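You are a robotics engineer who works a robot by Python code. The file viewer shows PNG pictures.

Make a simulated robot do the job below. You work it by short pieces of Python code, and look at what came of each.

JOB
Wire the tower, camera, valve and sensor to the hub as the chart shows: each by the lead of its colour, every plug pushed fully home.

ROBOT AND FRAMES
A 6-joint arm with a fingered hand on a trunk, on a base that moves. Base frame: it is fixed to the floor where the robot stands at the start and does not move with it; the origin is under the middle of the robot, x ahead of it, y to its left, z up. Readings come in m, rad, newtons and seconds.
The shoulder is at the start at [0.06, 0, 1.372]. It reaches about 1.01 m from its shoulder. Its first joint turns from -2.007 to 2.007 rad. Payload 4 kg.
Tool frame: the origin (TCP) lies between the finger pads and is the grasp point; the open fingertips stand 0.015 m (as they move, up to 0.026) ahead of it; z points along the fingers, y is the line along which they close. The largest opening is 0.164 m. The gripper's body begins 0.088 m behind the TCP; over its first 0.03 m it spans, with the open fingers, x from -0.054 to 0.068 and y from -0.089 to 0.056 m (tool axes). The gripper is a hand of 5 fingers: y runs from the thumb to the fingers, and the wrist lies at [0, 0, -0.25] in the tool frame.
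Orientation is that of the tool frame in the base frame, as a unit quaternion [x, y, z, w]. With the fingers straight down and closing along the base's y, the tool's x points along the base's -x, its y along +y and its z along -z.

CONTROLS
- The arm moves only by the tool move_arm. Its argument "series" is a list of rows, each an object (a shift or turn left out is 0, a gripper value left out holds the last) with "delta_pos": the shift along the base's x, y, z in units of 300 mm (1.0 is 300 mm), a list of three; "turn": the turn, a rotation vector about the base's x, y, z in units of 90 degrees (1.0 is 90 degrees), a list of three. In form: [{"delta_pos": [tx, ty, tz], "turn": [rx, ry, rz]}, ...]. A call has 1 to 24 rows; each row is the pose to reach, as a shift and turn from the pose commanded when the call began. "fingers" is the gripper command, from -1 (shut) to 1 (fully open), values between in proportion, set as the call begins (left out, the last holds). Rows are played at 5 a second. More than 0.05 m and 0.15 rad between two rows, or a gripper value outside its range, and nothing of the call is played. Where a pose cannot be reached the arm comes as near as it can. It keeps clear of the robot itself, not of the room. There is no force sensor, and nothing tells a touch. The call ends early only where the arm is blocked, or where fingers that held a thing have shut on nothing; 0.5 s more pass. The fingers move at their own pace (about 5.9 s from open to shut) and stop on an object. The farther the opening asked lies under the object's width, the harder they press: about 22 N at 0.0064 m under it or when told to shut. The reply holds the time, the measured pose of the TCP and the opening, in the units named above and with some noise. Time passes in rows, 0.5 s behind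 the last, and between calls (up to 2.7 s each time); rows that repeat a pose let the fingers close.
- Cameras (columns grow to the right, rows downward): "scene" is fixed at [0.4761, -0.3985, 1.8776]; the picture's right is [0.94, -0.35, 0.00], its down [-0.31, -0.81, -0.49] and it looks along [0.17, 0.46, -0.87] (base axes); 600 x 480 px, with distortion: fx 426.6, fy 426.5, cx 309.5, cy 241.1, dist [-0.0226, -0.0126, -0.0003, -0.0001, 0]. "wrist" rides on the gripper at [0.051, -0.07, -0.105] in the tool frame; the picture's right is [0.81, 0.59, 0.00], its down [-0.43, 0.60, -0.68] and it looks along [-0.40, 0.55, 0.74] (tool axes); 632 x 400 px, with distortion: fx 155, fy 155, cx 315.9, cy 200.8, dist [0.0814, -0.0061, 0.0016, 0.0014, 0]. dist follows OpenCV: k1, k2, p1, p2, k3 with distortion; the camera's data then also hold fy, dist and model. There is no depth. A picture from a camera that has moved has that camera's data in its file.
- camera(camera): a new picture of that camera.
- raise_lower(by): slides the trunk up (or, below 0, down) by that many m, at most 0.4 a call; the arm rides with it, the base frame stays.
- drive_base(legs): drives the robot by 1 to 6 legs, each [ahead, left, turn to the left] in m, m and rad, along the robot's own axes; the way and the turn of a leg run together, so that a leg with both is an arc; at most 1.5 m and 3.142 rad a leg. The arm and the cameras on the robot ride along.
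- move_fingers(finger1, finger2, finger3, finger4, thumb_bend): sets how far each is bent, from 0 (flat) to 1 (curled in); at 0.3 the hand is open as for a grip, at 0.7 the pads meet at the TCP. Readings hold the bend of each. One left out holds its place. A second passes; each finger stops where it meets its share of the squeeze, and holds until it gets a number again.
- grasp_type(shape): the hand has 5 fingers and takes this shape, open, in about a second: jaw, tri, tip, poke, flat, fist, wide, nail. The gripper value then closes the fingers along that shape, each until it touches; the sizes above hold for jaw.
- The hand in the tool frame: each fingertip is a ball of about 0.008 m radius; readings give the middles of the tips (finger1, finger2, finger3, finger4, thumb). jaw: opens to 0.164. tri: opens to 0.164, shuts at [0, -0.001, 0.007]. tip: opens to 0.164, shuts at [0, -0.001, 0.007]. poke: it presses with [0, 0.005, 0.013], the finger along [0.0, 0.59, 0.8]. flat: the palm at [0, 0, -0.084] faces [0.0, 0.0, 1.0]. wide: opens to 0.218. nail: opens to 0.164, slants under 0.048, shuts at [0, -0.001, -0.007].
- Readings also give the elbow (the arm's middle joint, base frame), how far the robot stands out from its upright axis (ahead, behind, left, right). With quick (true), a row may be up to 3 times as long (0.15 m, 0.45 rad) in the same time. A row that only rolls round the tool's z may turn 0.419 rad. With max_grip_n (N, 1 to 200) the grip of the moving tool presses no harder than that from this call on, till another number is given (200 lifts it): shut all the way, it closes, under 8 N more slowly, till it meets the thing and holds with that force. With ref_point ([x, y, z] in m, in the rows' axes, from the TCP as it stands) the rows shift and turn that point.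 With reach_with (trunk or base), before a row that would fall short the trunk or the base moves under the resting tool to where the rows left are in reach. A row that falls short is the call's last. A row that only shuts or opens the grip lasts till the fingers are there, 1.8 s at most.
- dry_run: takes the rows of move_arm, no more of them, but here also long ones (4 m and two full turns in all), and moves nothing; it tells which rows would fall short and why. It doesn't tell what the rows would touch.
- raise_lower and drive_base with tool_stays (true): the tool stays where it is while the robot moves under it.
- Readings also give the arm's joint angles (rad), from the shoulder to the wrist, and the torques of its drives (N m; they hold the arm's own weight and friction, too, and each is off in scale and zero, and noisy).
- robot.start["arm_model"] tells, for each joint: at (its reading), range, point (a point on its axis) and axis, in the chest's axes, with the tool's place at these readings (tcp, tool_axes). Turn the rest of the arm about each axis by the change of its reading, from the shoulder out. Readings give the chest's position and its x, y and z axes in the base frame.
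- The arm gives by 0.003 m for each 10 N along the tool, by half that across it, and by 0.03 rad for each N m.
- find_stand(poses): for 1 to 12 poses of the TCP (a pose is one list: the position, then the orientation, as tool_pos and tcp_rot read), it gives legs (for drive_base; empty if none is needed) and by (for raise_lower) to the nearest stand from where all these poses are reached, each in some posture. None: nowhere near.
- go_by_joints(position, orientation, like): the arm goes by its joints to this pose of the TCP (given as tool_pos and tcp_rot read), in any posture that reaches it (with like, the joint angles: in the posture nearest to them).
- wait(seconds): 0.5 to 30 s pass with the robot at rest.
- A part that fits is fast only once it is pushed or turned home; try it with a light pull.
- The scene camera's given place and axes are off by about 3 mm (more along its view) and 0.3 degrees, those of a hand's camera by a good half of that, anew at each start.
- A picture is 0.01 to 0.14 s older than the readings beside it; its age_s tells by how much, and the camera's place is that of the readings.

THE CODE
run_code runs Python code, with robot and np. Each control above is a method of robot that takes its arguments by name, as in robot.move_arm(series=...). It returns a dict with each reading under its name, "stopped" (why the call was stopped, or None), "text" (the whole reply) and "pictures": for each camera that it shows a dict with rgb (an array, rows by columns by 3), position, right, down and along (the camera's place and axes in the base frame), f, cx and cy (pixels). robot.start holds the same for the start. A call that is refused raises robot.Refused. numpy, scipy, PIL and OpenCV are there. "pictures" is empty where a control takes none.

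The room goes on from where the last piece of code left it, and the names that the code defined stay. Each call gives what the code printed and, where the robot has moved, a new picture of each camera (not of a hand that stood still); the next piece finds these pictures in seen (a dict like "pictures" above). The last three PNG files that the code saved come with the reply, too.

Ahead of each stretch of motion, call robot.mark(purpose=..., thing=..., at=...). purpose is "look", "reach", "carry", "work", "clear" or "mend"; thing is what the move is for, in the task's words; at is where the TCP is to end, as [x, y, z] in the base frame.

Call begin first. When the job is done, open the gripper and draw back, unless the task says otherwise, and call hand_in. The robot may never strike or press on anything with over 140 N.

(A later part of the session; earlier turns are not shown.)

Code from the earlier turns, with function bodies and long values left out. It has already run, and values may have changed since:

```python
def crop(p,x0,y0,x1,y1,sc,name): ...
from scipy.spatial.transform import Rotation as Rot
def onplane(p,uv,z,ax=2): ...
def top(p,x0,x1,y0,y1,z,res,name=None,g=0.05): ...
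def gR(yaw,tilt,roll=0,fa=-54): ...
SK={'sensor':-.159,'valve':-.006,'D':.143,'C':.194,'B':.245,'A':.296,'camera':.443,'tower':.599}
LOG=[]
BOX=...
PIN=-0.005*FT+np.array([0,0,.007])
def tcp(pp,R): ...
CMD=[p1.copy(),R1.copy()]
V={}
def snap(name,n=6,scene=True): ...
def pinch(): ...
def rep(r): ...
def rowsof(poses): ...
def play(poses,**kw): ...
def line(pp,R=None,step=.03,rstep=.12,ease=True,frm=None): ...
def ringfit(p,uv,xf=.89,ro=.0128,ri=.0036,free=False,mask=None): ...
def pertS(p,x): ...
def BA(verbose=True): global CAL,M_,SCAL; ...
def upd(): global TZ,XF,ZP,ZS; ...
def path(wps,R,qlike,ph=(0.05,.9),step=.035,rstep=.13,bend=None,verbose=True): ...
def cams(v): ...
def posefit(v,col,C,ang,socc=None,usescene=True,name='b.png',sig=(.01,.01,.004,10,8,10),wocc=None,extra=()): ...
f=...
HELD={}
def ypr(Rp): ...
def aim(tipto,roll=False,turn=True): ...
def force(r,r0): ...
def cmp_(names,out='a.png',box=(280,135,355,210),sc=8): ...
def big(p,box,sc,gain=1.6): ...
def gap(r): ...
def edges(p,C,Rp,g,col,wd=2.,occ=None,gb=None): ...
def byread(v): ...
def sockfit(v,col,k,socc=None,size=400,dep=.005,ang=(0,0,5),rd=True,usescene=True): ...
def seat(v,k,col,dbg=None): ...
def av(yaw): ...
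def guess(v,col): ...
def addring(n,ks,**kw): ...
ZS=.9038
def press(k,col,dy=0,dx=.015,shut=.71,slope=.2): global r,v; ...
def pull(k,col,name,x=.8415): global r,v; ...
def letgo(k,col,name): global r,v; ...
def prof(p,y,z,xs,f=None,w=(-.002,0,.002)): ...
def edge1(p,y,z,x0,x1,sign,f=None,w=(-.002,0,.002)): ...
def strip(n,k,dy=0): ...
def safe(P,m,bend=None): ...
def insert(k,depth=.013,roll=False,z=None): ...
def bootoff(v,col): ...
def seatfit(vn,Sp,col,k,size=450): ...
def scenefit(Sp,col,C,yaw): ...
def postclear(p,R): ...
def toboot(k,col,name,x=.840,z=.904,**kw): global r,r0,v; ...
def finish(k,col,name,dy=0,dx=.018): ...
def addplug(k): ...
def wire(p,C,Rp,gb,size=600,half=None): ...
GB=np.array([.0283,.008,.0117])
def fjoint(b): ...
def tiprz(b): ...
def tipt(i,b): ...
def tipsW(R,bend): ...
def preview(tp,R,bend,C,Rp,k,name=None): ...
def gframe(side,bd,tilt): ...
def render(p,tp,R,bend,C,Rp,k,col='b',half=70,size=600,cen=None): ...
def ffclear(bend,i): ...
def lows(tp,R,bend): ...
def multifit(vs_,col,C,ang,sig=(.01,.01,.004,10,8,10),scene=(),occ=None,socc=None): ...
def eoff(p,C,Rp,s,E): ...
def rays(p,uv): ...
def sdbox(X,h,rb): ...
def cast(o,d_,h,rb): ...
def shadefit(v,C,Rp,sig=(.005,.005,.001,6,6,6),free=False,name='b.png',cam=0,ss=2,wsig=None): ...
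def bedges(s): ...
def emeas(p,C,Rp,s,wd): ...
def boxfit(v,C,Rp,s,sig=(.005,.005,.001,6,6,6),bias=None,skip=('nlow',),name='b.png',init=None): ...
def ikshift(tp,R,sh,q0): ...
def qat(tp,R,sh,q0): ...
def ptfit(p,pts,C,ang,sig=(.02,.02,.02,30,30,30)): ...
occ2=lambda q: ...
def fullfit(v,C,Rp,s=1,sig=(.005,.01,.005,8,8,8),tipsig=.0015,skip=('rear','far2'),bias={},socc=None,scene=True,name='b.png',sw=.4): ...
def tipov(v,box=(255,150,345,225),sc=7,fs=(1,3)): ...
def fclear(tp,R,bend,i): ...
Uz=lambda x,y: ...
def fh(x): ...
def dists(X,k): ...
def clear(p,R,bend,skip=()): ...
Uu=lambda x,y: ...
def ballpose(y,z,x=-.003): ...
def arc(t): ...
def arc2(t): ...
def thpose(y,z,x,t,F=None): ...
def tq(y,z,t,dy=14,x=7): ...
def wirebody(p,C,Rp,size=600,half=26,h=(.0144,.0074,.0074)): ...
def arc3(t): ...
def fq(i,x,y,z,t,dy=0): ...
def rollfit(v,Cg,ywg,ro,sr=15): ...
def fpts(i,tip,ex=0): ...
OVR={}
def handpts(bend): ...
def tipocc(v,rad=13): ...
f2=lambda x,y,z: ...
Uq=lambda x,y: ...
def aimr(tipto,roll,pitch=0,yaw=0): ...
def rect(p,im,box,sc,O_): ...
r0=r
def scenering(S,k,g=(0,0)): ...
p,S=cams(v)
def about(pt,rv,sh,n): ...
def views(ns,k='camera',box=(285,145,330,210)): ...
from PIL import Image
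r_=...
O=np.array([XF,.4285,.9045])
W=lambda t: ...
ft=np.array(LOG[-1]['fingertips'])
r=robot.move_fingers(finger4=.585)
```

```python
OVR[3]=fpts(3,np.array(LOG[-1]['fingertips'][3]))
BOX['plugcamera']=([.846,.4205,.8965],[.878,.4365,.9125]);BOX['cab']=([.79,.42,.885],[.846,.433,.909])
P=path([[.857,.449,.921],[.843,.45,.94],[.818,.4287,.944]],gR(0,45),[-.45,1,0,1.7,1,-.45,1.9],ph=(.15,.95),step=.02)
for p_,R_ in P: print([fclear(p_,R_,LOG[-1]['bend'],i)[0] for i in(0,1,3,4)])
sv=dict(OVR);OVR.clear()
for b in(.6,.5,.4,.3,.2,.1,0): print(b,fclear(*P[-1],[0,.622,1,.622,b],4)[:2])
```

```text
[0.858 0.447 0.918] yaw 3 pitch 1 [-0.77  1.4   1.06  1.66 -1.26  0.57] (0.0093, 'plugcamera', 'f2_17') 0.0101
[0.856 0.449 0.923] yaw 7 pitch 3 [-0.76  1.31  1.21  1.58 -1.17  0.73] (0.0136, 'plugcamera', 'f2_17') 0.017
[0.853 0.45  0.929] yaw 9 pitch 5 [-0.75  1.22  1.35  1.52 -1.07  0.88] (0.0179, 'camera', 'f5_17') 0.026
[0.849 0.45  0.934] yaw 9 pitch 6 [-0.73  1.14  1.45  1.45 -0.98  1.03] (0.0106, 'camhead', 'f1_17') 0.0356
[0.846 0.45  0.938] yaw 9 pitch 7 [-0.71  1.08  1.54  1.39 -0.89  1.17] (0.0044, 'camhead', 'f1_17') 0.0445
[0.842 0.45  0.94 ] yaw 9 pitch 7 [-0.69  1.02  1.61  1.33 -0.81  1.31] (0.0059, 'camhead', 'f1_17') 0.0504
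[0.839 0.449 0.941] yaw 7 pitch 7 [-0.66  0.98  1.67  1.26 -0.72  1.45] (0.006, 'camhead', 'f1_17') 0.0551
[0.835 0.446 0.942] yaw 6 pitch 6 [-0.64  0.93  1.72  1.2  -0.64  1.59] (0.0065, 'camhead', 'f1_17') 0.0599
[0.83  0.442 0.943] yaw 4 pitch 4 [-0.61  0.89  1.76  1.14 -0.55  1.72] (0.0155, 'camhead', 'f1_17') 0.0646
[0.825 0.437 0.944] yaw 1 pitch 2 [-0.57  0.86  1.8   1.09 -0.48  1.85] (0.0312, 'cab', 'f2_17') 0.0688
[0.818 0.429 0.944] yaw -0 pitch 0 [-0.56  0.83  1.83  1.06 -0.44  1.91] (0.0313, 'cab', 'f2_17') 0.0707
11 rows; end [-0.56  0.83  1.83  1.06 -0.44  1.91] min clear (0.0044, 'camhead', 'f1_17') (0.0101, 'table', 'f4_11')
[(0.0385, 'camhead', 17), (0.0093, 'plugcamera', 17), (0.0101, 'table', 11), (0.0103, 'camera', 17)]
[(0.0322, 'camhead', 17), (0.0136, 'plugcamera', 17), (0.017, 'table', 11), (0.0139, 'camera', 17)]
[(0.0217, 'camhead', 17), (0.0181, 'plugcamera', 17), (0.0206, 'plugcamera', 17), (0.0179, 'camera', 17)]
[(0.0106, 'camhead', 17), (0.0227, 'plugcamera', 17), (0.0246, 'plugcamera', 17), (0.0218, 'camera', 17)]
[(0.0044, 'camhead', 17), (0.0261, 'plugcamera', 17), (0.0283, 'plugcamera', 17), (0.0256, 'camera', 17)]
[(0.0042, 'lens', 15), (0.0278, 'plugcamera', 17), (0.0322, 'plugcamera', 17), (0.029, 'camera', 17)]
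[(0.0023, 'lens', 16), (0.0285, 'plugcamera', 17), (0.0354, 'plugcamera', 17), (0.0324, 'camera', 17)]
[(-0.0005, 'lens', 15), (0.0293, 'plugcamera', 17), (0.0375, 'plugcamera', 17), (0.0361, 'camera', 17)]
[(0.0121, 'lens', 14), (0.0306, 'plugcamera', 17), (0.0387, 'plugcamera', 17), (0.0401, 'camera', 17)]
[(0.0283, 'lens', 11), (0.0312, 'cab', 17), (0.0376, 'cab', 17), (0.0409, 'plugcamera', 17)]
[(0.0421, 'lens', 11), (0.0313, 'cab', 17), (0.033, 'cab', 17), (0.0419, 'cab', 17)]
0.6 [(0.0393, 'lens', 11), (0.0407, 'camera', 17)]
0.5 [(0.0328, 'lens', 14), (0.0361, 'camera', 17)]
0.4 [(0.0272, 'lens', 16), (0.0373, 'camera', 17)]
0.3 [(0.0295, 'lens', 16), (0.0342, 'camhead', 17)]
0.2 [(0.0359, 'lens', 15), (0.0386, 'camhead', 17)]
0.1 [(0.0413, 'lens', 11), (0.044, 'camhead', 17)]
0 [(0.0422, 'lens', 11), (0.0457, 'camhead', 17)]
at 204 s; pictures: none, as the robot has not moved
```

```python
OVR.update(sv)
P=path([[.856,.449,.921],[.82,.449,.932],[.812,.4287,.936]],gR(0,45),[-.45,1,0,1.7,1,-.45,1.9],ph=(.2,.97),step=.02)
print([min(fclear(p_,R_,LOG[-1]['bend'],i)[0] for p_,R_ in P) for i in(0,1,3,4)])
```

```text
[0.858 0.448 0.919] yaw 3 pitch 1 [-0.77  1.42  1.03  1.67 -1.29  0.53] (0.0102, 'plugcamera', 'f2_17') 0.0105
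[0.853 0.449 0.923] yaw 6 pitch 3 [-0.77  1.32  1.19  1.6  -1.2   0.68] (0.0134, 'plugcamera', 'f2_17') 0.0158
[0.846 0.449 0.925] yaw 8 pitch 4 [-0.76  1.24  1.33  1.53 -1.11  0.84] (0.0149, 'plugcamera', 'f2_17') 0.021
[0.839 0.449 0.927] yaw 10 pitch 5 [-0.75  1.16  1.45  1.47 -1.02  0.98] (0.0172, 'plugcamera', 'f2_17') 0.0266
[0.832 0.449 0.929] yaw 11 pitch 6 [-0.74  1.1   1.55  1.4  -0.94  1.12] (0.0181, 'camhead', 'f1_17') 0.0325
[0.826 0.449 0.93 ] yaw 10 pitch 6 [-0.72  1.04  1.62  1.34 -0.86  1.26] (0.0103, 'lens', 'f1_17') 0.0382
[0.822 0.449 0.931] yaw 9 pitch 6 [-0.7   1.    1.68  1.28 -0.78  1.39] (0.0052, 'lens', 'f1_17') 0.0425
[0.819 0.449 0.932] yaw 8 pitch 6 [-0.67  0.96  1.73  1.23 -0.71  1.52] (0.0036, 'lens', 'f1_17') 0.0469
[0.817 0.447 0.933] yaw 6 pitch 5 [-0.65  0.92  1.76  1.17 -0.63  1.65] (0.0079, 'lens', 'f1_17') 0.0514
[0.815 0.443 0.934] yaw 4 pitch 3 [-0.62  0.89  1.8   1.11 -0.56  1.77] (0.0192, 'lens', 'f1_17') 0.0559
[0.813 0.437 0.935] yaw 2 pitch 1 [-0.59  0.86  1.82  1.06 -0.49  1.88] (0.0227, 'cab', 'f2_17') 0.06
[0.812 0.429 0.936] yaw -0 pitch 0 [-0.56  0.84  1.84  1.03 -0.45  1.95] (0.0233, 'cab', 'f2_17') 0.0627
12 rows; end [-0.56  0.84  1.84  1.03 -0.45  1.95] min clear (0.0036, 'lens', 'f1_17') (0.0105, 'table', 'f4_11')
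[(-0.0016, 'lens', 17), (0.0102, 'plugcamera', 17), (0.0105, 'table', 11), (0.0108, 'camera', 17)]
at 204 s; pictures: none, as the robot has not moved
```

```python
P=path([[.856,.449,.921],[.812,.447,.928],[.80,.4287,.932]],gR(0,45),[-.45,1,0,1.7,1,-.45,1.9],ph=(.36,1.),step=.022)
cl=[min(fclear(p_,R_,LOG[-1]['bend'],i)[0] for p_,R_ in P) for i in(0,1,3,4)];print(cl)
safe(P,.001)
if min(cl)[0]>.007:
    r=play(P);OVR.clear()
    r=robot.move_fingers(finger2=.622,finger4=.622,thumb_bend=0);rep(r)
    v=snap('cam_hov');Image.fromarray(big(v,(265,90,365,210),7,1.6)).save('a.png')
```

```text
[0.856 0.449 0.921] yaw 3 pitch 1 [-0.77  1.41  1.04  1.67 -1.29  0.53] (0.0124, 'plugcamera', 'f2_17') 0.0123
[0.841 0.449 0.924] yaw 6 pitch 1 [-0.78  1.32  1.21  1.62 -1.23  0.64] (0.0149, 'plugcamera', 'f2_17') 0.0166
[0.832 0.448 0.925] yaw 9 pitch 2 [-0.78  1.23  1.37  1.54 -1.13  0.81] (0.0189, 'plugcamera', 'f2_17') 0.0204
[0.824 0.448 0.926] yaw 11 pitch 4 [-0.77  1.15  1.49  1.47 -1.04  0.97] (0.02, 'cab', 'f2_17') 0.0247
[0.818 0.448 0.927] yaw 11 pitch 5 [-0.75  1.09  1.58  1.4  -0.96  1.12] (0.0201, 'cab', 'f2_17') 0.0297
[0.814 0.447 0.928] yaw 11 pitch 6 [-0.73  1.04  1.65  1.34 -0.88  1.26] (0.0164, 'lens', 'f1_17') 0.0351
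[0.811 0.447 0.928] yaw 10 pitch 6 [-0.71  0.99  1.71  1.27 -0.8   1.4 ] (0.0125, 'lens', 'f1_17') 0.039
[0.808 0.445 0.929] yaw 8 pitch 6 [-0.68  0.95  1.76  1.21 -0.72  1.54] (0.0122, 'lens', 'f1_17') 0.0432
[0.806 0.442 0.93 ] yaw 6 pitch 5 [-0.66  0.92  1.8   1.15 -0.65  1.67] (0.0165, 'lens', 'f1_17') 0.0476
[0.803 0.438 0.931] yaw 4 pitch 3 [-0.63  0.88  1.83  1.09 -0.58  1.8 ] (0.0185, 'cab', 'f2_17') 0.0518
[0.801 0.433 0.931] yaw 2 pitch 2 [-0.6   0.86  1.85  1.04 -0.52  1.91] (0.0189, 'cab', 'f2_17') 0.0557
[0.8   0.429 0.932] yaw -0 pitch 0 [-0.58  0.84  1.87  1.   -0.47  1.99] (0.0193, 'cab', 'f2_17') 0.0587
12 rows; end [-0.58  0.84  1.87  1.   -0.47  1.99] min clear (0.0122, 'lens', 'f1_17') (0.0123, 'table', 'f4_11')
[(0.0092, 'lens', 17), (0.0124, 'plugcamera', 17), (0.0123, 'table', 11), (0.0126, 'camera', 17)]
clearance (0.0026, 'plugcamera', 'f2_17')
t 207.1 stop None pinch [0.8    0.4287 0.932 ] err mm [ 0.4 -0.5  1.3] deg [0.15 0.02 0.1 ] q [-0.57  0.83  1.88  1.   -0.47  2.  ] tq [  0.59 -22.93  -6.93  -0.09  -0.72   0.  ] bend [0.0, 0.72, 1.0, 0.58, 0.65] chest z 1.2619
t 208.4 stop None pinch [0.8    0.4287 0.932 ] err mm [ 0.4 -0.9  0.9] deg [0.04 0.1  0.11] q [-0.57  0.83  1.88  1.   -0.47  1.99] tq [ -0.1  -22.38  -7.08  -0.21  -0.84   0.  ] bend [0.0, 0.62, 1.0, 0.62, 0.35] chest z 1.2619
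at 208 s; pictures: scene, wrist, a.png
```

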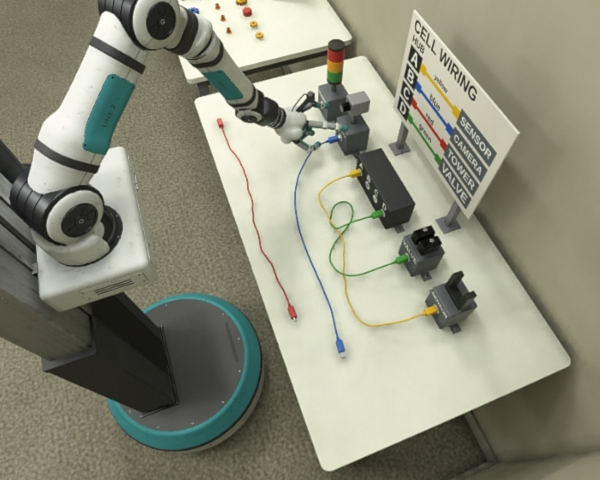

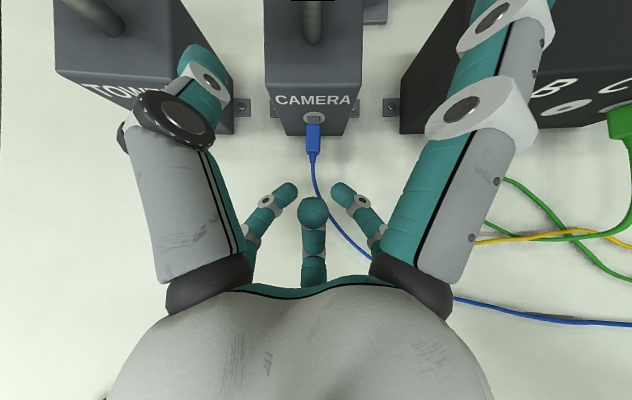

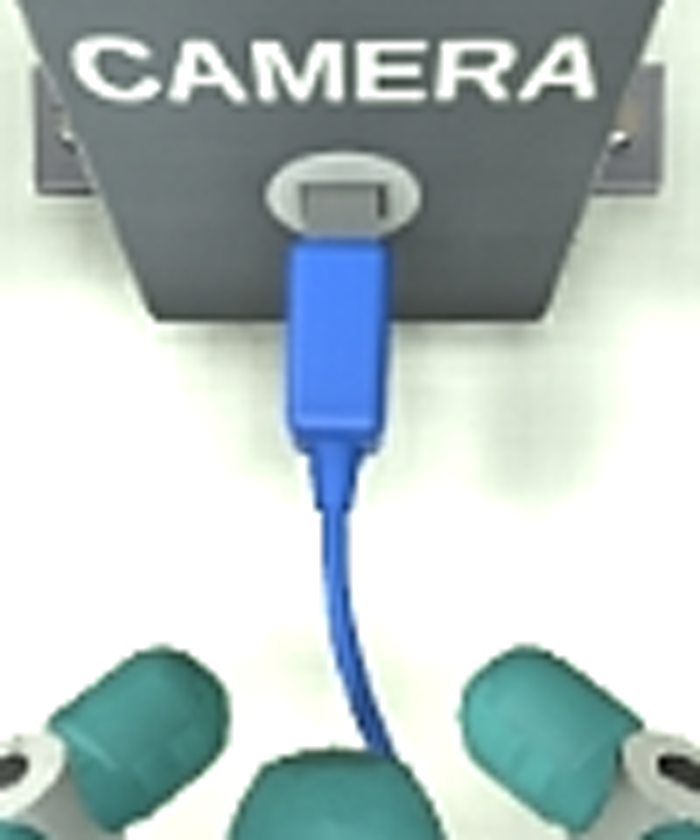

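```python
r_=robot.camera(camera='wrist');print(r_['bend']);LOG[-1]['bend']=r_['bend']
v=snap('cam_hov');p=cams(v)[0]
f=lambda u,w,z:np.round(onplane(p,[265+(u+.5)/7-.5,90+(w+.5)/7-.5],z),4)
print('front top',f(340,240,ZS+.007),'rear top',f(336,432,ZS+.007),'socket top',f(343,184,ZS+.0045),'boot end',f(333,510,ZS),'boot',f(335,470,ZS))
print(ringfit(p,[265+343/7-.5,90+196/7-.5],XF,ri=.0063)[1]);seat(v,'camera','b')
print(clear(tcp([.857,SK['camera'],.907],gR(0,45)),gR(0,45),[0,.71,1,.71,0],skip=('plugcamera','cab'))[:3])
```

```text
Traceback (most recent call last):
  File "code185", line 1, in <module>
    r_=robot.camera(camera='wrist');print(r_['bend']);LOG[-1]['bend']=r_['bend']
                                          ~~^^^^^^^^
KeyError: 'bend'
at 208 s; pictures: none, as the robot has not moved
```

```python
v=snap('cam_hov');p=cams(v)[0]
f=lambda u,w,z:np.round(onplane(p,[265+(u+.5)/7-.5,90+(w+.5)/7-.5],z),4)
print('front top',f(340,240,ZS+.007),'rear top',f(336,432,ZS+.007),'socket top',f(343,184,ZS+.0045),'boot end',f(333,510,ZS),'boot',f(335,470,ZS))
print(ringfit(p,[265+343/7-.5,90+196/7-.5],XF,ri=.0063)[1]);seat(v,'camera','b')
for tb in(0,.35):print(clear(tcp([.857,SK['camera'],.907],gR(0,45)),gR(0,45),[0,.71,1,.71,tb],skip=('plugcamera','cab'))[:3])
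Image.fromarray(p['rgb'].astype(np.uint8)).save('w.png')
```

```text
front top [0.8722 0.429  0.9108] rear top [0.8431 0.4296 0.9108] socket top [0.882  0.4286 0.9083] boot end [0.8332 0.4302 0.9038] boot [0.8395 0.4299 0.9038]
[0.4287 0.901  0.0122 0.0072 0.1044]
gap mm 8.8 ring off [-1.  -0.7]
[(0.0176, 'camera', 'f2_17'), (0.027, 'lens', 'cam'), (0.0297, 'camhead', 'f1_10')]
[(0.0021, 'camera', 'f5_17'), (0.0262, 'camhead', 'f5_10'), (0.027, 'lens', 'cam')]
at 208 s; pictures: w.png
```

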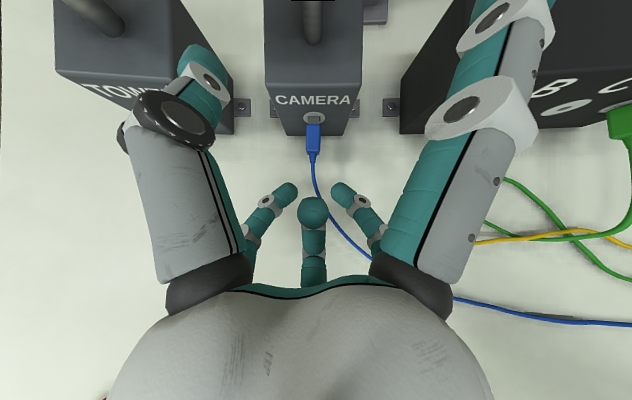

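```python
BOX.pop('cab');BOX.pop('plugcamera')
r=play(safe(line([.8358,.4295,.904],gR(0,45),step=.016),.002));r0=r
v=snap('camera_back');seat(v,'camera','b');bootoff(v,'b');cmp_(['camera_back'],box=(270,125,360,220),sc=8)
```

```text
clearance (0.0005, 'camera', 'f5_17')
Traceback (most recent call last):
  File "code187", line 2, in <module>
    r=play(safe(line([.8358,.4295,.904],gR(0,45),step=.016),.002));r0=r
           ~~~~^^^^^^^^^^^^^^^^^^^^^^^^^^^^^^^^^^^^^^^^^^^^^^^^^^
  File "code55", line 8, in safe
    print('clearance',min(o));assert min(o)[0]>m,'too close';return P
                                     ^^^^^^^^^^^
AssertionError: too close
at 208 s; pictures: none, as the robot has not moved
```

```python
r=robot.wait(seconds=.5);rep(r)
r=play(safe(line([.8358,.4295,.904],gR(0,45),step=.016),.002));r0=r
v=snap('camera_back');seat(v,'camera','b');bootoff(v,'b');cmp_(['camera_back'],box=(270,125,360,220),sc=8)
```

```text
t 208.9 stop None pinch [0.8    0.4287 0.932 ] err mm [ 0.4 -0.9  0.9] deg [0.04 0.1  0.11] q [-0.57  0.83  1.88  1.   -0.47  1.99] tq [ -0.01 -22.43  -7.12  -0.19  -0.81  -0.01] bend [0.0, 0.62, 1.0, 0.62, 0.32] chest z 1.2619
clearance (0.0055, 'camera', 'f5_17')
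t 210.2 stop None pinch [0.8358 0.4295 0.904 ] err mm [ 0.3 -1.7  0.3] deg [0.04 0.1  0.11] q [-0.54  0.94  1.74  1.   -0.44  1.96] tq [ -0.47 -24.25  -7.05  -0.22  -0.9    0.04] bend [0.0, 0.62, 1.0, 0.62, 0.09] chest z 1.2619
gap mm 9.0 ring off [-0.6 -1.2]
boot offset mm [1.1 1.1]
at 210 s; pictures: scene, wrist, a.png
```

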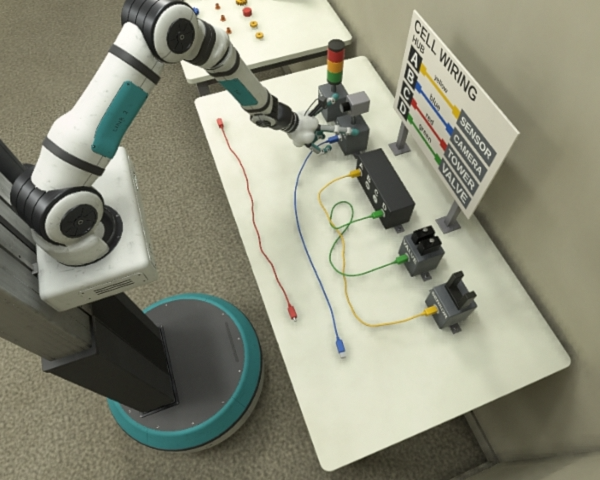

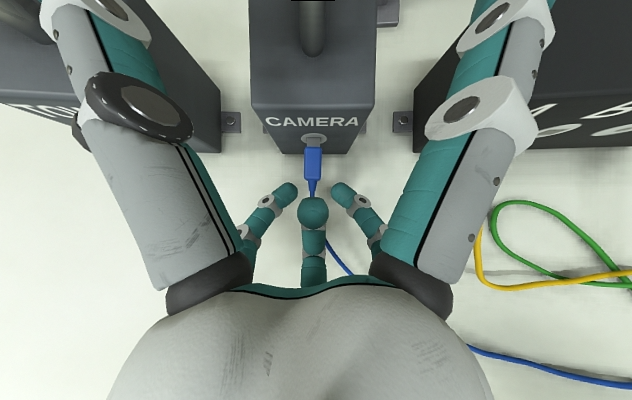

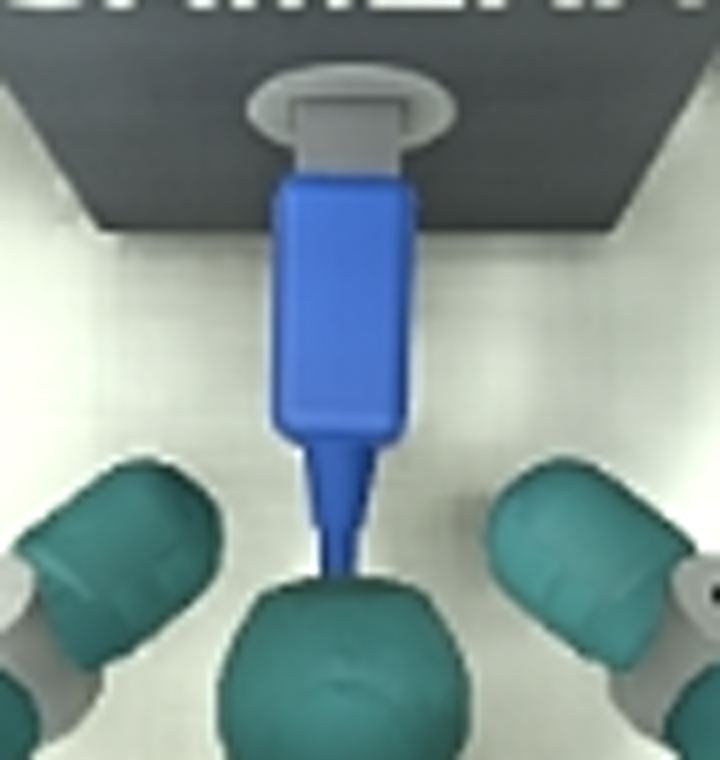

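```python
g=press('camera','b',dy=.0006,dx=.022,slope=.145)
```

```text
t 211.4 stop None pinch [0.8358 0.4295 0.904 ] err mm [-0.2 -1.6  0.4] deg [0.04 0.1  0.11] q [-0.54  0.94  1.74  1.   -0.44  1.96] tq [ -0.18 -24.46  -7.48  -0.18  -0.95   0.01] bend [0.0, 0.7, 1.0, 0.7, 0.09] chest z 1.2619
(0.0175, array([0.0066, 0.0075, 0.0056]), array([-0.0076, -0.0026,  0.0072]))
t 214.1 stop None pinch [0.8578 0.4301 0.907 ] err mm [-8.3 -0.3  4.1] deg [-0.03  0.52  0.14] q [-0.52  0.95  1.69  1.06 -0.41  1.87] tq [  4.29 -24.37 -13.11  -0.82  -2.31   0.01] bend [0.0, 0.68, 1.0, 0.68, 0.09] chest z 1.2624
F [20.721   1.5218 -9.3715] (0.0168, array([0.0015, 0.0124, 0.0077]), array([-0.0119,  0.0022,  0.0081]))
gap mm 0.3 ring off [-0.5 -0.3]
at 214 s; pictures: scene, wrist, a.png
```

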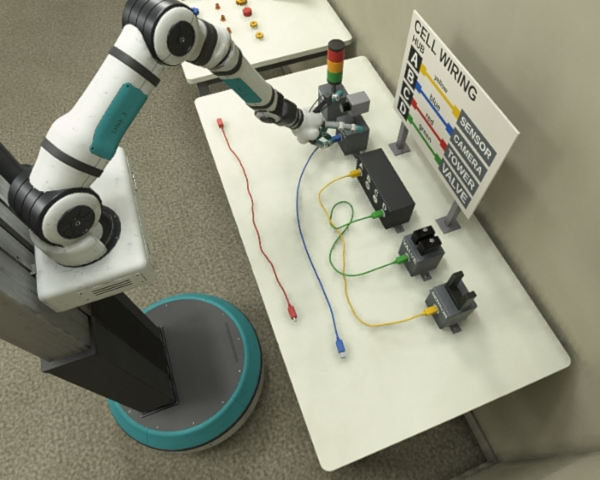

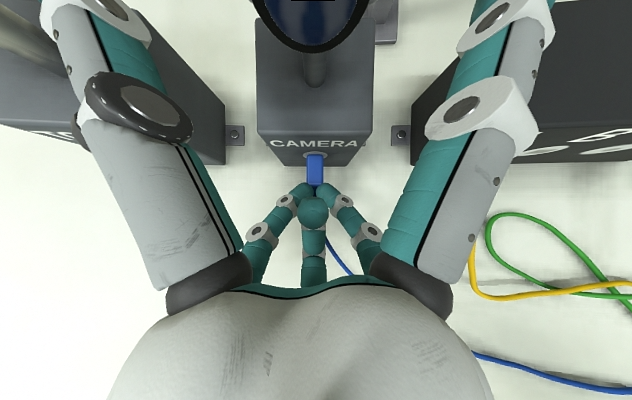

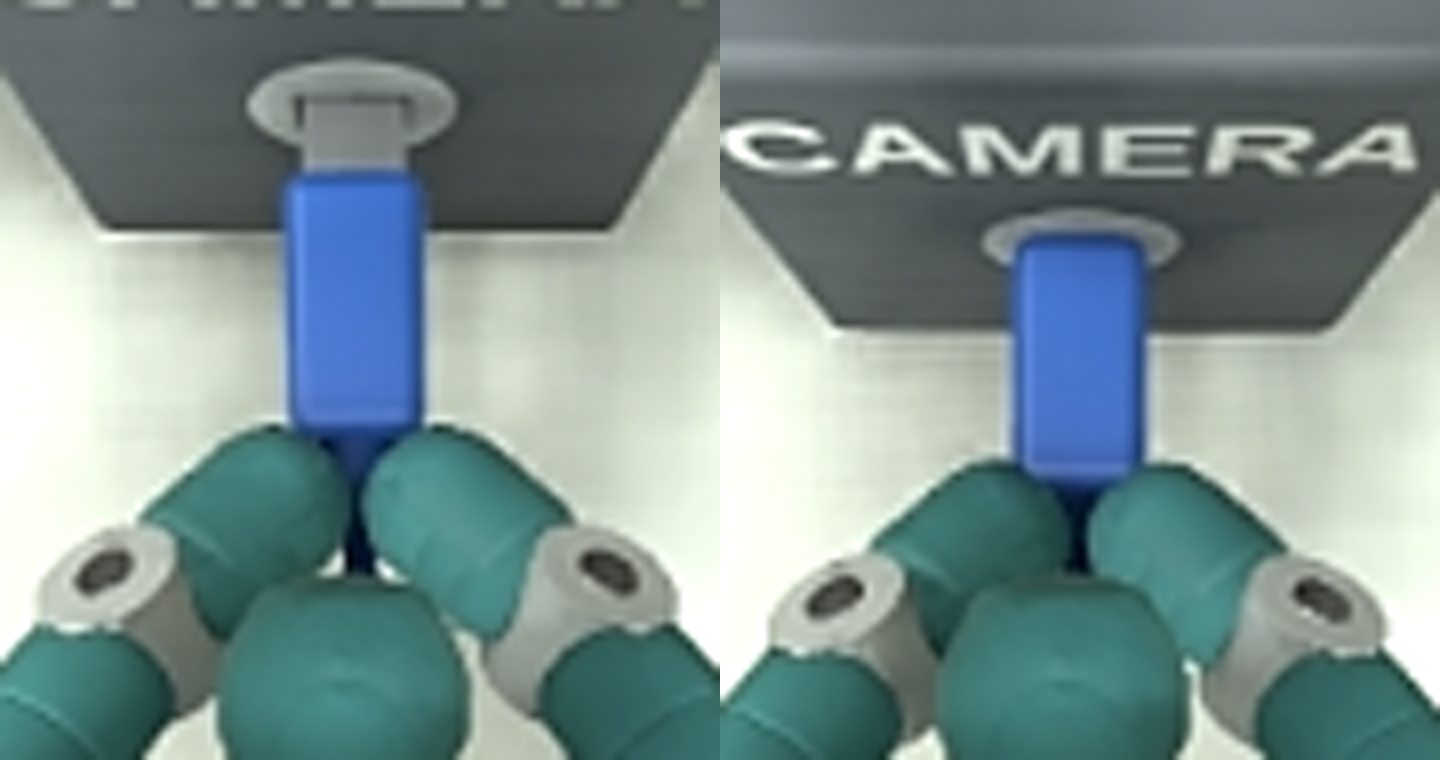

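```python
print([k for k in V if 'press' in k or 'done' in k or 'pull' in k or 'home' in k]);print(list(V))
cmp_(['A_press','sensor_press','camera_press'],box=(298,143,332,192),sc=14)
```

```text
['D_press', 'D_press2', 'D_press3', 'D_pull', 'D_done', 'valve_press', 'valve_pull', 'valve_done', 'sensor_press', 'sensor_press2', 'sensor_pull', 'sensor_done', 'A_press', 'A_pull', 'A_done', 'camera_press']
['gF_high', 'gF_hover', 'w0', 'w1', 'w2', 'w3', 'S', 'gF_down', 'gF_shut', 'D_pre', 'D_mouth', 'D_push', 'D_tight', 'D_tight2', 'D_push2', 'D_push3', 'D_ease', 'D_open', 'D_back', 'D_boot', 'D_press', 'D_boot2', 'D_press2', 'D_press3', 'D_pull', 'D_done', 'gN_hover', 'gN_down', 'gN_shut', 'gN_shut2', 'gN_shut3', 'valve_pre', 'valve_push', 'valve_push2', 'valve_back', 'valve_boot', 'valve_press', 'valve_pull', 'valve_done', 'yN_hover', 'yN_down', 'yN_touch', 'yN_shut', 'sensor_pre', 'sensor_push', 'sensor_back', 'sensor_boot', 'sensor_press', 'sensor_press2', 'sensor_pull', 'sensor_done', 'yF_hover', 'yF_hover2', 'yF_fold', 'yF_hover3', 'yF_down', 'yF_touch', 'yF_shut', 'A_pre0', 'A_pre', 'A_pre2', 'A_push', 'A_push2', 'A_push3', 'A_back', 'A_boot', 'A_press', 'A_pull', 'A_done', 'bF_hover', 'bF_h2', 'bF_h3', 'bF_low', 'bF_grip', 'bF_up', 'bF_up2', 'bF_up3', 'bF_up4', 'bF_up5', 'bF2_h', 'bF2_low', 'bF2_grip', 'bF2_up', 'bF2_up2', 'cam_pre', 'bF_set', 'bF_rel', 'bF_tip', 'bF_prs', 'bF_roll', 'bF3_h', 'bF3_t1', 'bF3_t2', 'bF3_t3', 'bF3_t4', 'bF4_h', 'bF4_h2', 'bF4_h3', 'bF4_h4', 'bF4_t1', 'bF4_t2', 'bF4_t3', 'bF5_h0', 'bF5_h', 'bF5_h2', 'bF5_t1', 'bF5_t2', 'bF6_h', 'bF6_low', 'bF6_grip', 'bF6_up', 'cam_pre2', 'cam_near', 'cam_in', 'cam_in2', 'cam_in3', 'cam_rel', 'cam_hov', 'camera_back', 'camera_boot', 'camera_press']
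at 214 s; pictures: a.png
```

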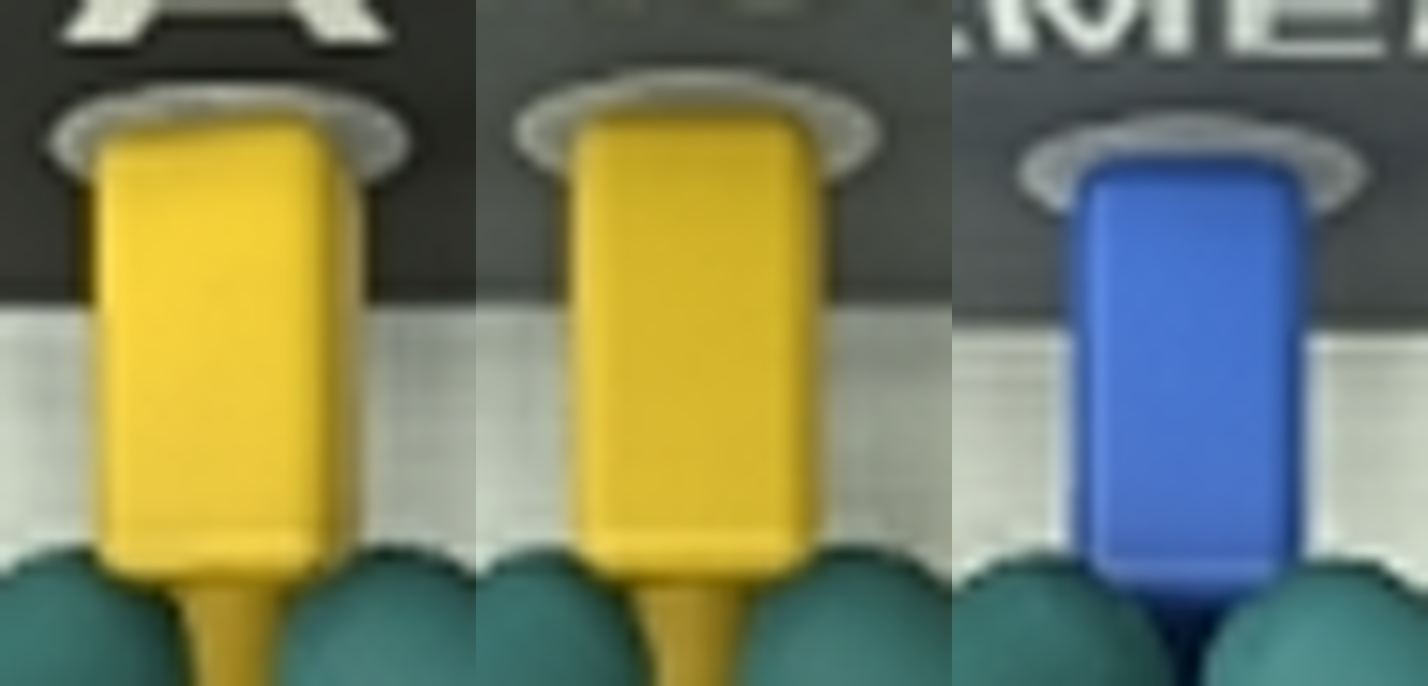

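```python
for k,n in [('D','D_press3'),('valve','valve_press'),('sensor','sensor_press'),('sensor','sensor_press2'),('A','A_press'),('camera','camera_press')]:
    v=V[n];r_=v['r'];R_=Rot.from_quat(r_['tcp_rot']).as_matrix();t=np.array(r_['fingertips']);m=np.array(r_['tool_pos'])+R_@(t[1]+t[3])/2
    print(n,np.round(force(r_,V[k+'_back']['r']),1),'cmd',np.round(v['tp']+v['R']@PIN,4),'err',np.round((np.array(r_['tool_pos'])-v['tp'])*1e3,1),'tips',np.round(m,4),gap(r_)[0],'boot gap',gap(V[k+'_boot']['r'])[0])
cmp_(['A_back','sensor_back','valve_back','camera_back'],box=(296,128,332,192),sc=10)
```

```text
D_press3 [14.8 -0.2  0.6] cmd [0.8555 0.1331 0.9038] err [-8.9  0.1 -2.6] tips [0.8448 0.1337 0.9019] 0.0127 boot gap 0.0259
valve_press [17.7  0.7  4. ] cmd [ 0.855  -0.0111  0.9073] err [-9.9 -0.3 -2.6] tips [ 0.8483 -0.0126  0.9081] 0.0181 boot gap 0.0194
sensor_press [16.  -0.5  1.2] cmd [ 0.857  -0.1613  0.9064] err [-7.3 -0.9 -1.3] tips [ 0.8482 -0.1617  0.9031] 0.0175 boot gap 0.0193
sensor_press2 [24.7 -0.6  5.3] cmd [ 0.862  -0.1613  0.9086] err [-12.   -1.3  -3.5] tips [ 0.849  -0.1615  0.9032] 0.018 boot gap 0.0193
A_press [14.8 -0.4  0.8] cmd [0.858  0.2843 0.9071] err [-9.4 -0.2 -1.8] tips [0.8476 0.284  0.9026] 0.019 boot gap 0.0197
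camera_press [20.7  1.5 -9.4] cmd [0.8578 0.4301 0.907 ] err [-8.3 -0.3  4.1] tips [0.8472 0.4297 0.9077] 0.0168 boot gap 0.0175
at 214 s; pictures: a.png
```

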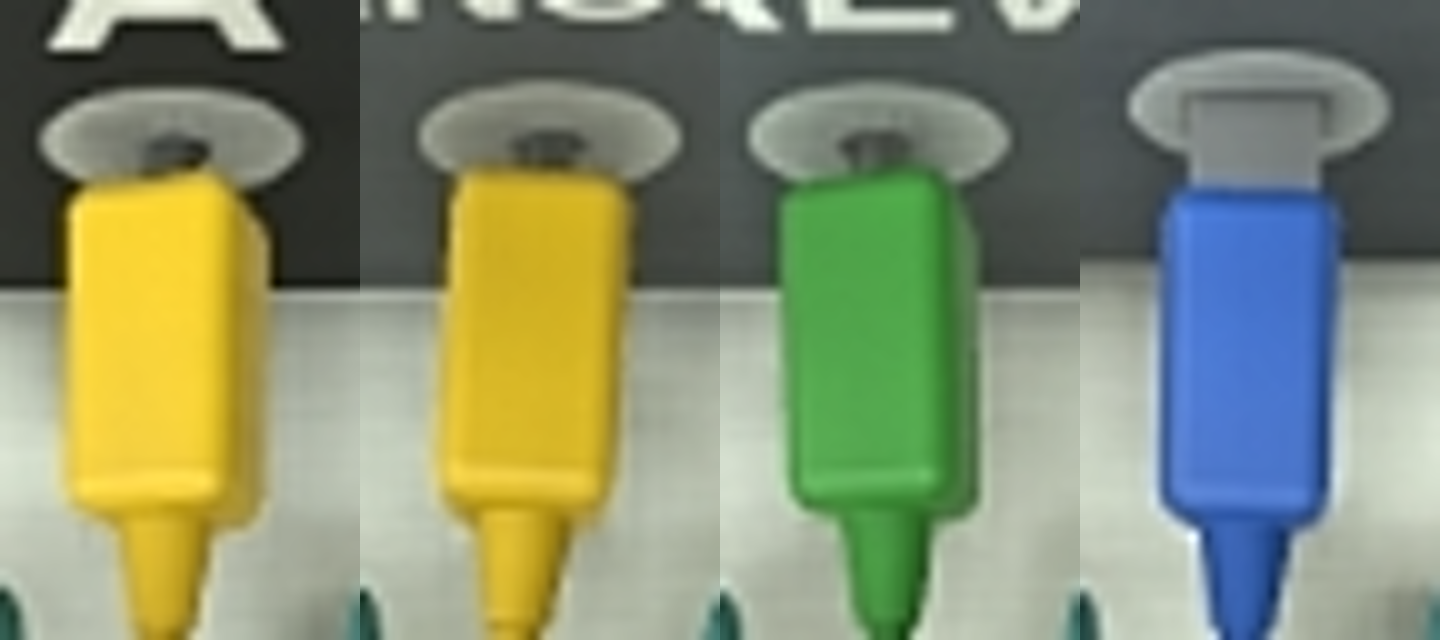

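```python
p0=pinch();r=play([(tcp(p0+np.array([.001,0,.003])*t,CMD[1]),CMD[1]) for t in(.5,1)]);print('F',force(r,r0),gap(r))
V['camera_press0']=V['camera_press'];v=snap('camera_press');seat(v,'camera','b');cmp_(['camera_press0','camera_press'],box=(298,143,332,192),sc=14)
```

```text
t 214.8 stop None pinch [0.8588 0.4301 0.91  ] err mm [-11.6  -0.3  -1.3] deg [-0.02  1.09  0.14] q [-0.52  0.95  1.69  1.08 -0.4   1.86] tq [  5.44 -30.22 -17.52  -1.19  -3.93  -0.05] bend [0.0, 0.69, 1.0, 0.69, 0.09] chest z 1.2621
F [24.354   1.0473 -2.1457] (0.0185, array([0.0039, 0.0106, 0.0071]), array([-0.0102, -0.0013,  0.0062]))
gap mm -0.1 ring off [-1.6 -0.3]
at 215 s; pictures: scene, wrist, a.png
```

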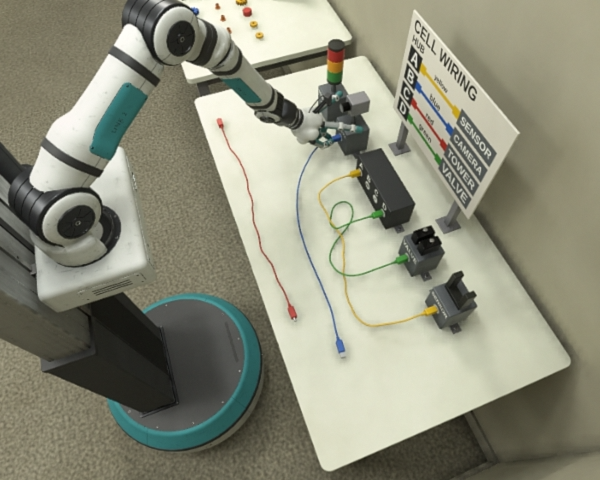

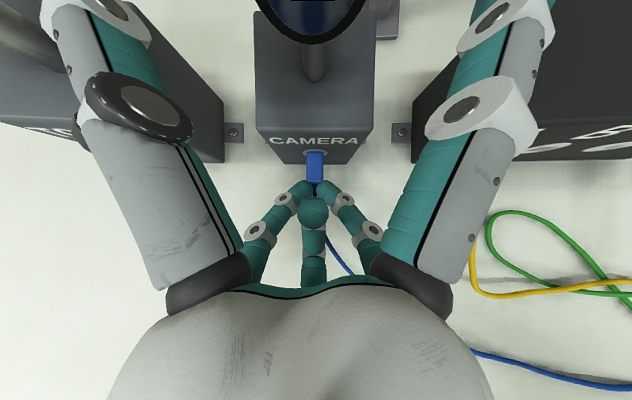

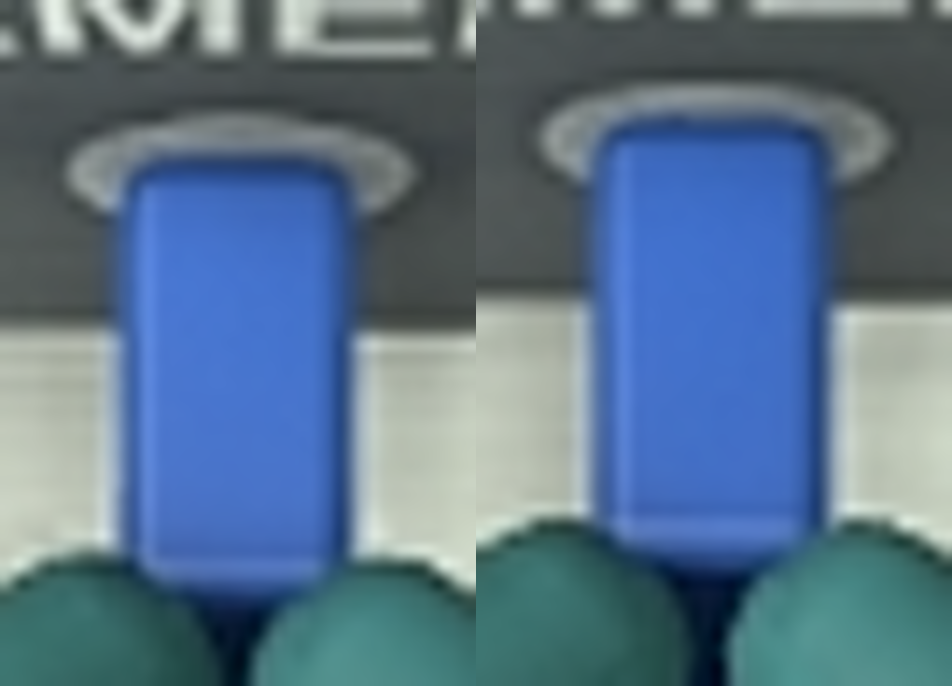

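```python
g=pull('camera','b','blue plug in the camera',x=.841)
if g<.0012:
    letgo('camera','b','blue plug in the camera');cmp_(['camera_press','camera_pull','camera_done'],box=(280,125,350,220),sc=7)
```

```text
t 216.2 stop None pinch [0.841  0.4301 0.904 ] err mm [2.4 0.6 2.8] deg [ 0.1  -0.08  0.08] q [-0.53  0.95  1.72  1.01 -0.44  1.94] tq [ -0.5  -21.27  -4.87  -0.03   0.02   0.02] bend [0.0, 0.7, 1.0, 0.69, 0.1] chest z 1.2619
F [-0.9608  0.1312 -4.682 ] (0.0155, array([0.004 , 0.0083, 0.0075]), array([-0.0083, -0.0011,  0.0067]))
gap mm 0.5 ring off [-0.5  1.1]
t 217.3 stop None pinch [0.841  0.4301 0.904 ] err mm [ 0.6 -0.8  0.3] deg [-0.02  0.17 -0.02] q [-0.54  0.95  1.72  1.01 -0.44  1.95] tq [  0.08 -23.98  -7.23  -0.18  -0.78  -0.02] bend [0.0, 0.62, 1.0, 0.62, 0.1] chest z 1.2618
gap mm 0.3 ring off [-0.6 -0.8]
at 217 s; pictures: scene, wrist, a.png
```

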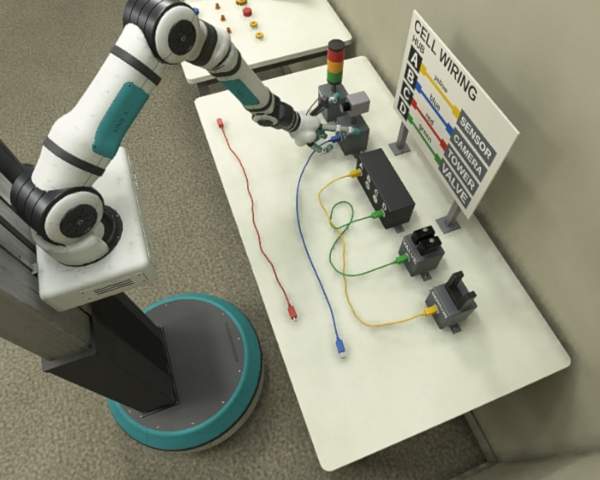

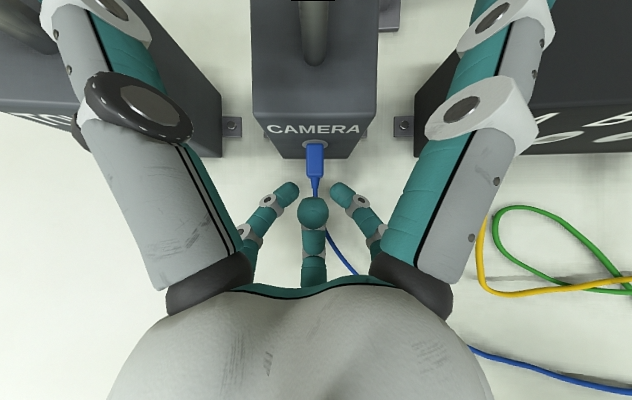

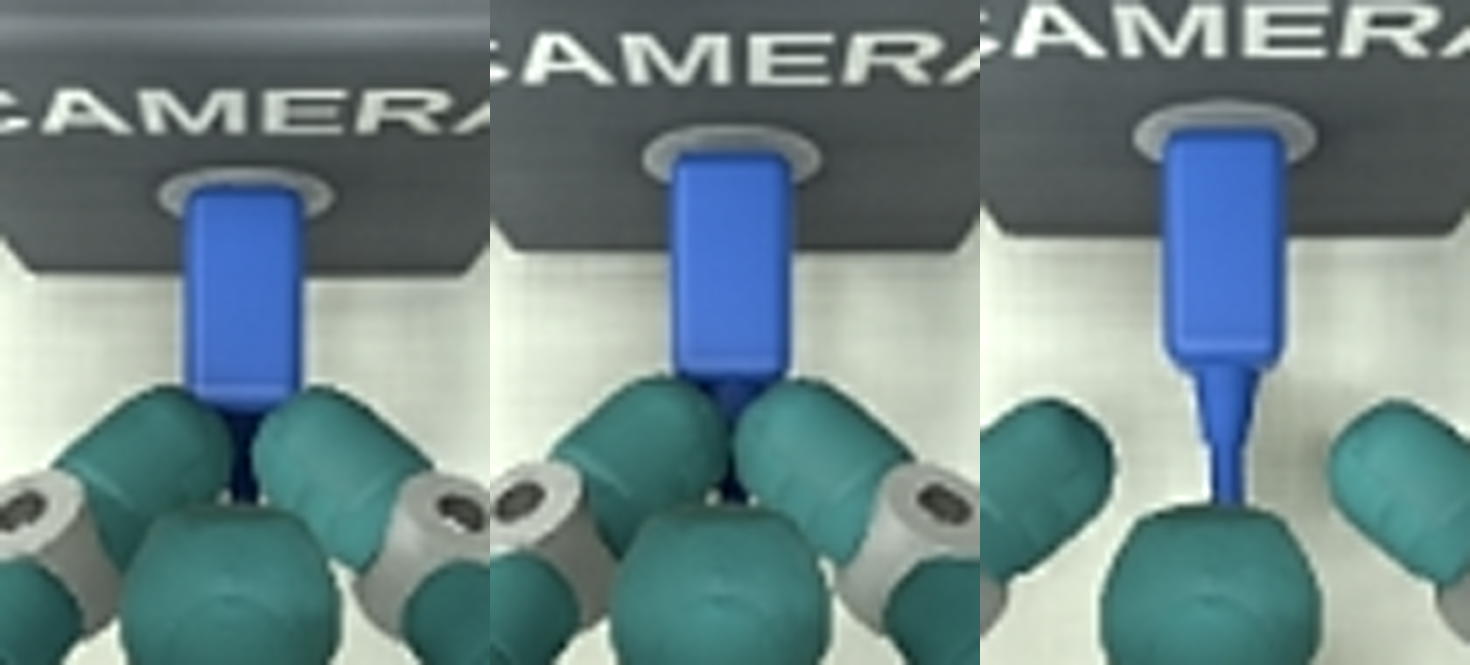

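```python
addplug('camera')
```

```text
at 217 s; pictures: none, as the robot has not moved
```

```python
import linecache
S=V['camera_done']['S']
Cr,yr=scenefit(S,'r',[.5596,.656],90.3);scenefit(S,'r',[.5615,-.0335],-89)
GB[1],GB[2]=.0117,.008
Cb0=onplane(pertS(S,SCAL),[340,345.5],ZP);print(Cb0);Cb,yb=scenefit(S,'b',Cb0,-95)
top(pertS(S,SCAL),.5,.95,-.25,.75,.862,.0008,'t.png')
Rr=gR(yr,45)
P=path([[.825,.4301,.935],[.72,.53,.965],Cr-av(yr)*.022+[0,0,.036]],Rr,[-.7,.95,0,1.85,1.85,.62,-.1],ph=(.12,.92))
```

```text
scene r [ 0.5585  0.6531 90.387 ] 0.09
scene r [  0.5577  -0.0304 -89.9529] 0.038
[ 0.636  -0.1499  0.8664]
scene b [  0.6353  -0.1512 -96.8753] 0.053
[0.832 0.43  0.926] yaw 0 pitch 0 [-0.54  0.9   1.77  1.02 -0.44  1.94] (0.0137, 'plugcamera', 'f2_17') 0.0578
[0.816 0.433 0.941] yaw 5 pitch -3 [-0.55  0.83  1.82  1.07 -0.37  1.81] (0.0316, 'camhead', 'f1_17') 0.0724
[0.799 0.448 0.949] yaw 11 pitch -6 [-0.55  0.78  1.84  1.15 -0.29  1.64] (0.0124, 'lens', 'f1_17') 0.08
[0.783 0.465 0.955] yaw 17 pitch -9 [-0.57  0.75  1.85  1.21 -0.21  1.48] (0.0015, 'lens', 'f1_17') 0.0858
[0.766 0.484 0.959] yaw 24 pitch -11 [-0.58  0.73  1.86  1.28 -0.13  1.32] (0.0173, 'lens', 'f1_17') 0.0903
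[0.75  0.502 0.963] yaw 32 pitch -12 [-0.58  0.71  1.87  1.35 -0.05  1.16] (0.0462, 'lens', 'f1_17') 0.0938
[0.734 0.518 0.964] yaw 39 pitch -13 [-0.59  0.7   1.88  1.42  0.03  1.  ] (0.0679, 'lamp', 'f1_17') 0.0961
[0.717 0.532 0.965] yaw 46 pitch -13 [-0.59  0.69  1.89  1.49  0.11  0.83] (0.0724, 'lamp', 'f1_17') 0.0971
[0.701 0.545 0.964] yaw 54 pitch -12 [-0.58  0.69  1.91  1.57  0.2   0.65] (0.0887, 'lamp', 'f1_17') 0.0957
[0.683 0.557 0.961] yaw 61 pitch -10 [-0.58  0.7   1.92  1.64  0.29  0.48] (0.1095, 'lamp', 'f1_17') 0.0923
[0.664 0.57  0.956] yaw 68 pitch -8 [-0.59  0.72  1.93  1.71  0.37  0.31] (0.1334, 'lamp', 'f1_17') 0.0871
[0.643 0.584 0.948] yaw 75 pitch -5 [-0.59  0.74  1.95  1.79  0.46  0.13] (0.1625, 'lamp', 'f1_17') 0.0796
[0.62  0.598 0.938] yaw 81 pitch -2 [-0.61  0.78  1.96  1.86  0.54 -0.03] (0.1929, 'tower', 'f1_17') 0.0694
[0.595 0.612 0.925] yaw 86 pitch 0 [-0.63  0.82  1.97  1.92  0.61 -0.17] (0.2223, 'tower', 'f1_17') 0.0562
[0.574 0.623 0.913] yaw 89 pitch 0 [-0.67  0.85  1.96  1.93  0.62 -0.2 ] (0.2441, 'tower', 'f1_17') 0.0441
[0.559 0.631 0.902] yaw 90 pitch 0 [-0.7   0.87  1.95  1.93  0.62 -0.2 ] (0.2561, 'lens', 'body-0.25') 0.0342
16 rows; end [-0.7   0.87  1.95  1.93  0.62 -0.2 ] min clear (0.0015, 'lens', 'f1_17') (0.0342, 'table', 'f2_17')
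at 217 s; pictures: t.png
```

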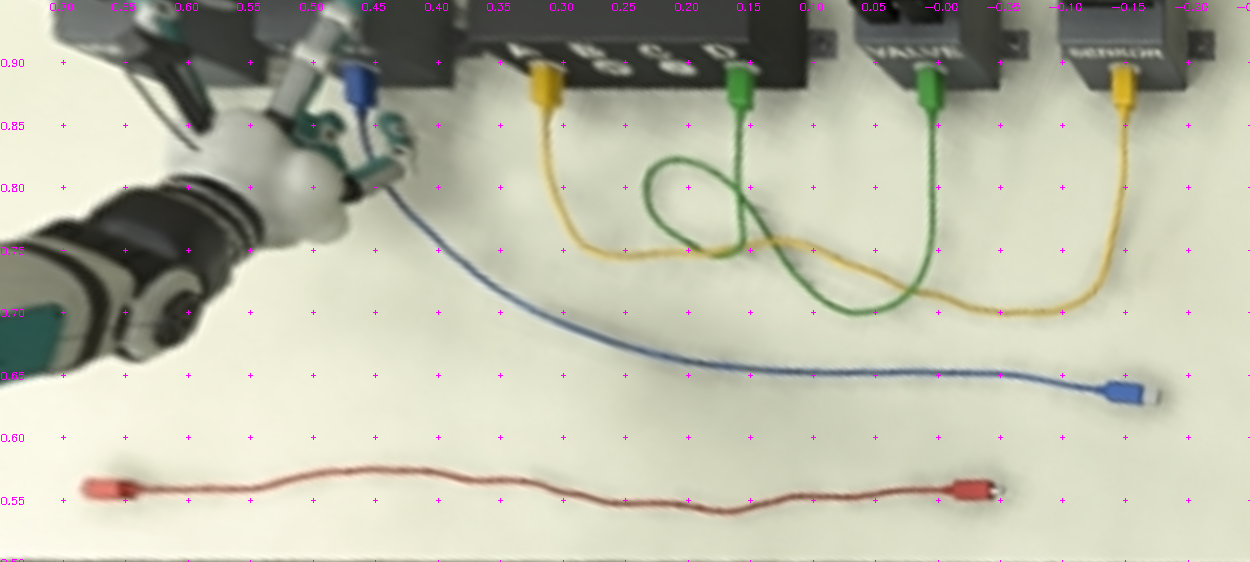

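```python
Cr=np.array([.559,.6545,ZP])
P=safe(path([[.822,.4301,.93],[.76,.452,.95],[.67,.55,.952],Cr-av(yr)*.022+[0,0,.036]],Rr,[-.7,.95,0,1.85,1.85,.62,-.1],ph=(.14,.93),verbose=False),.003)
m=min(clear(p_,R_,LOG[-1]['bend'],skip=('table','plugcamera'))[0] for p_,R_ in P);print(m);assert m[0]>.012
d=robot.dry_run(series=rowsof(P));print(d['text'][:300])
robot.mark(purpose='reach',thing='red lead: plug for the tower',at=tcp(Cr,Rr).tolist())
r=play(P)
v=snap('rF_hover');C,Rp,tip=posefit(v,'r',Cr,[yr,0,0],usescene=False,sig=(.01,.01,.0005,10,2,2))
crop(v,255,100,375,220,7,'a.png')
```

```text
16 rows; end [-0.7   0.87  1.95  1.93  0.62 -0.2 ] min clear (0.0153, 'plugcamera', 'f2_17') (0.0342, 'table', 'f2_17')
clearance (0.0075, 'plugcamera', 'f2_17')
(0.0236, 'lens', 'f1_17')
every row is in reach
fingertips at the last pose, as now bent (base frame): [[0.628, 0.691, 0.986], [0.582, 0.631, 0.902], [0.56, 0.612, 0.96], [0.538, 0.63, 0.902], [0.486, 0.689, 0.996]]
t 220.9 stop None pinch [0.5591 0.6325 0.9024] err mm [ 1.5 -2.   1.2] deg [ 0.22 -0.08  0.06] q [-0.69  0.86  1.96  1.92  0.63 -0.2 ] tq [  0.57 -22.09  -5.69   0.2    1.08   0.02] bend [0.0, 0.62, 1.0, 0.62, 0.1] chest z 1.2608
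C [0.5587 0.6561 0.8662] ypr [90.1  0.7  1.5] sd [0.1 0.2 0.5 0.2 1.2 0.9] tip [0.5587 0.6807 0.8665] C-pinch mm [ -0.4  23.6 -36.2] rms 0.13
at 221 s; pictures: scene, wrist, b.png, a.png
```

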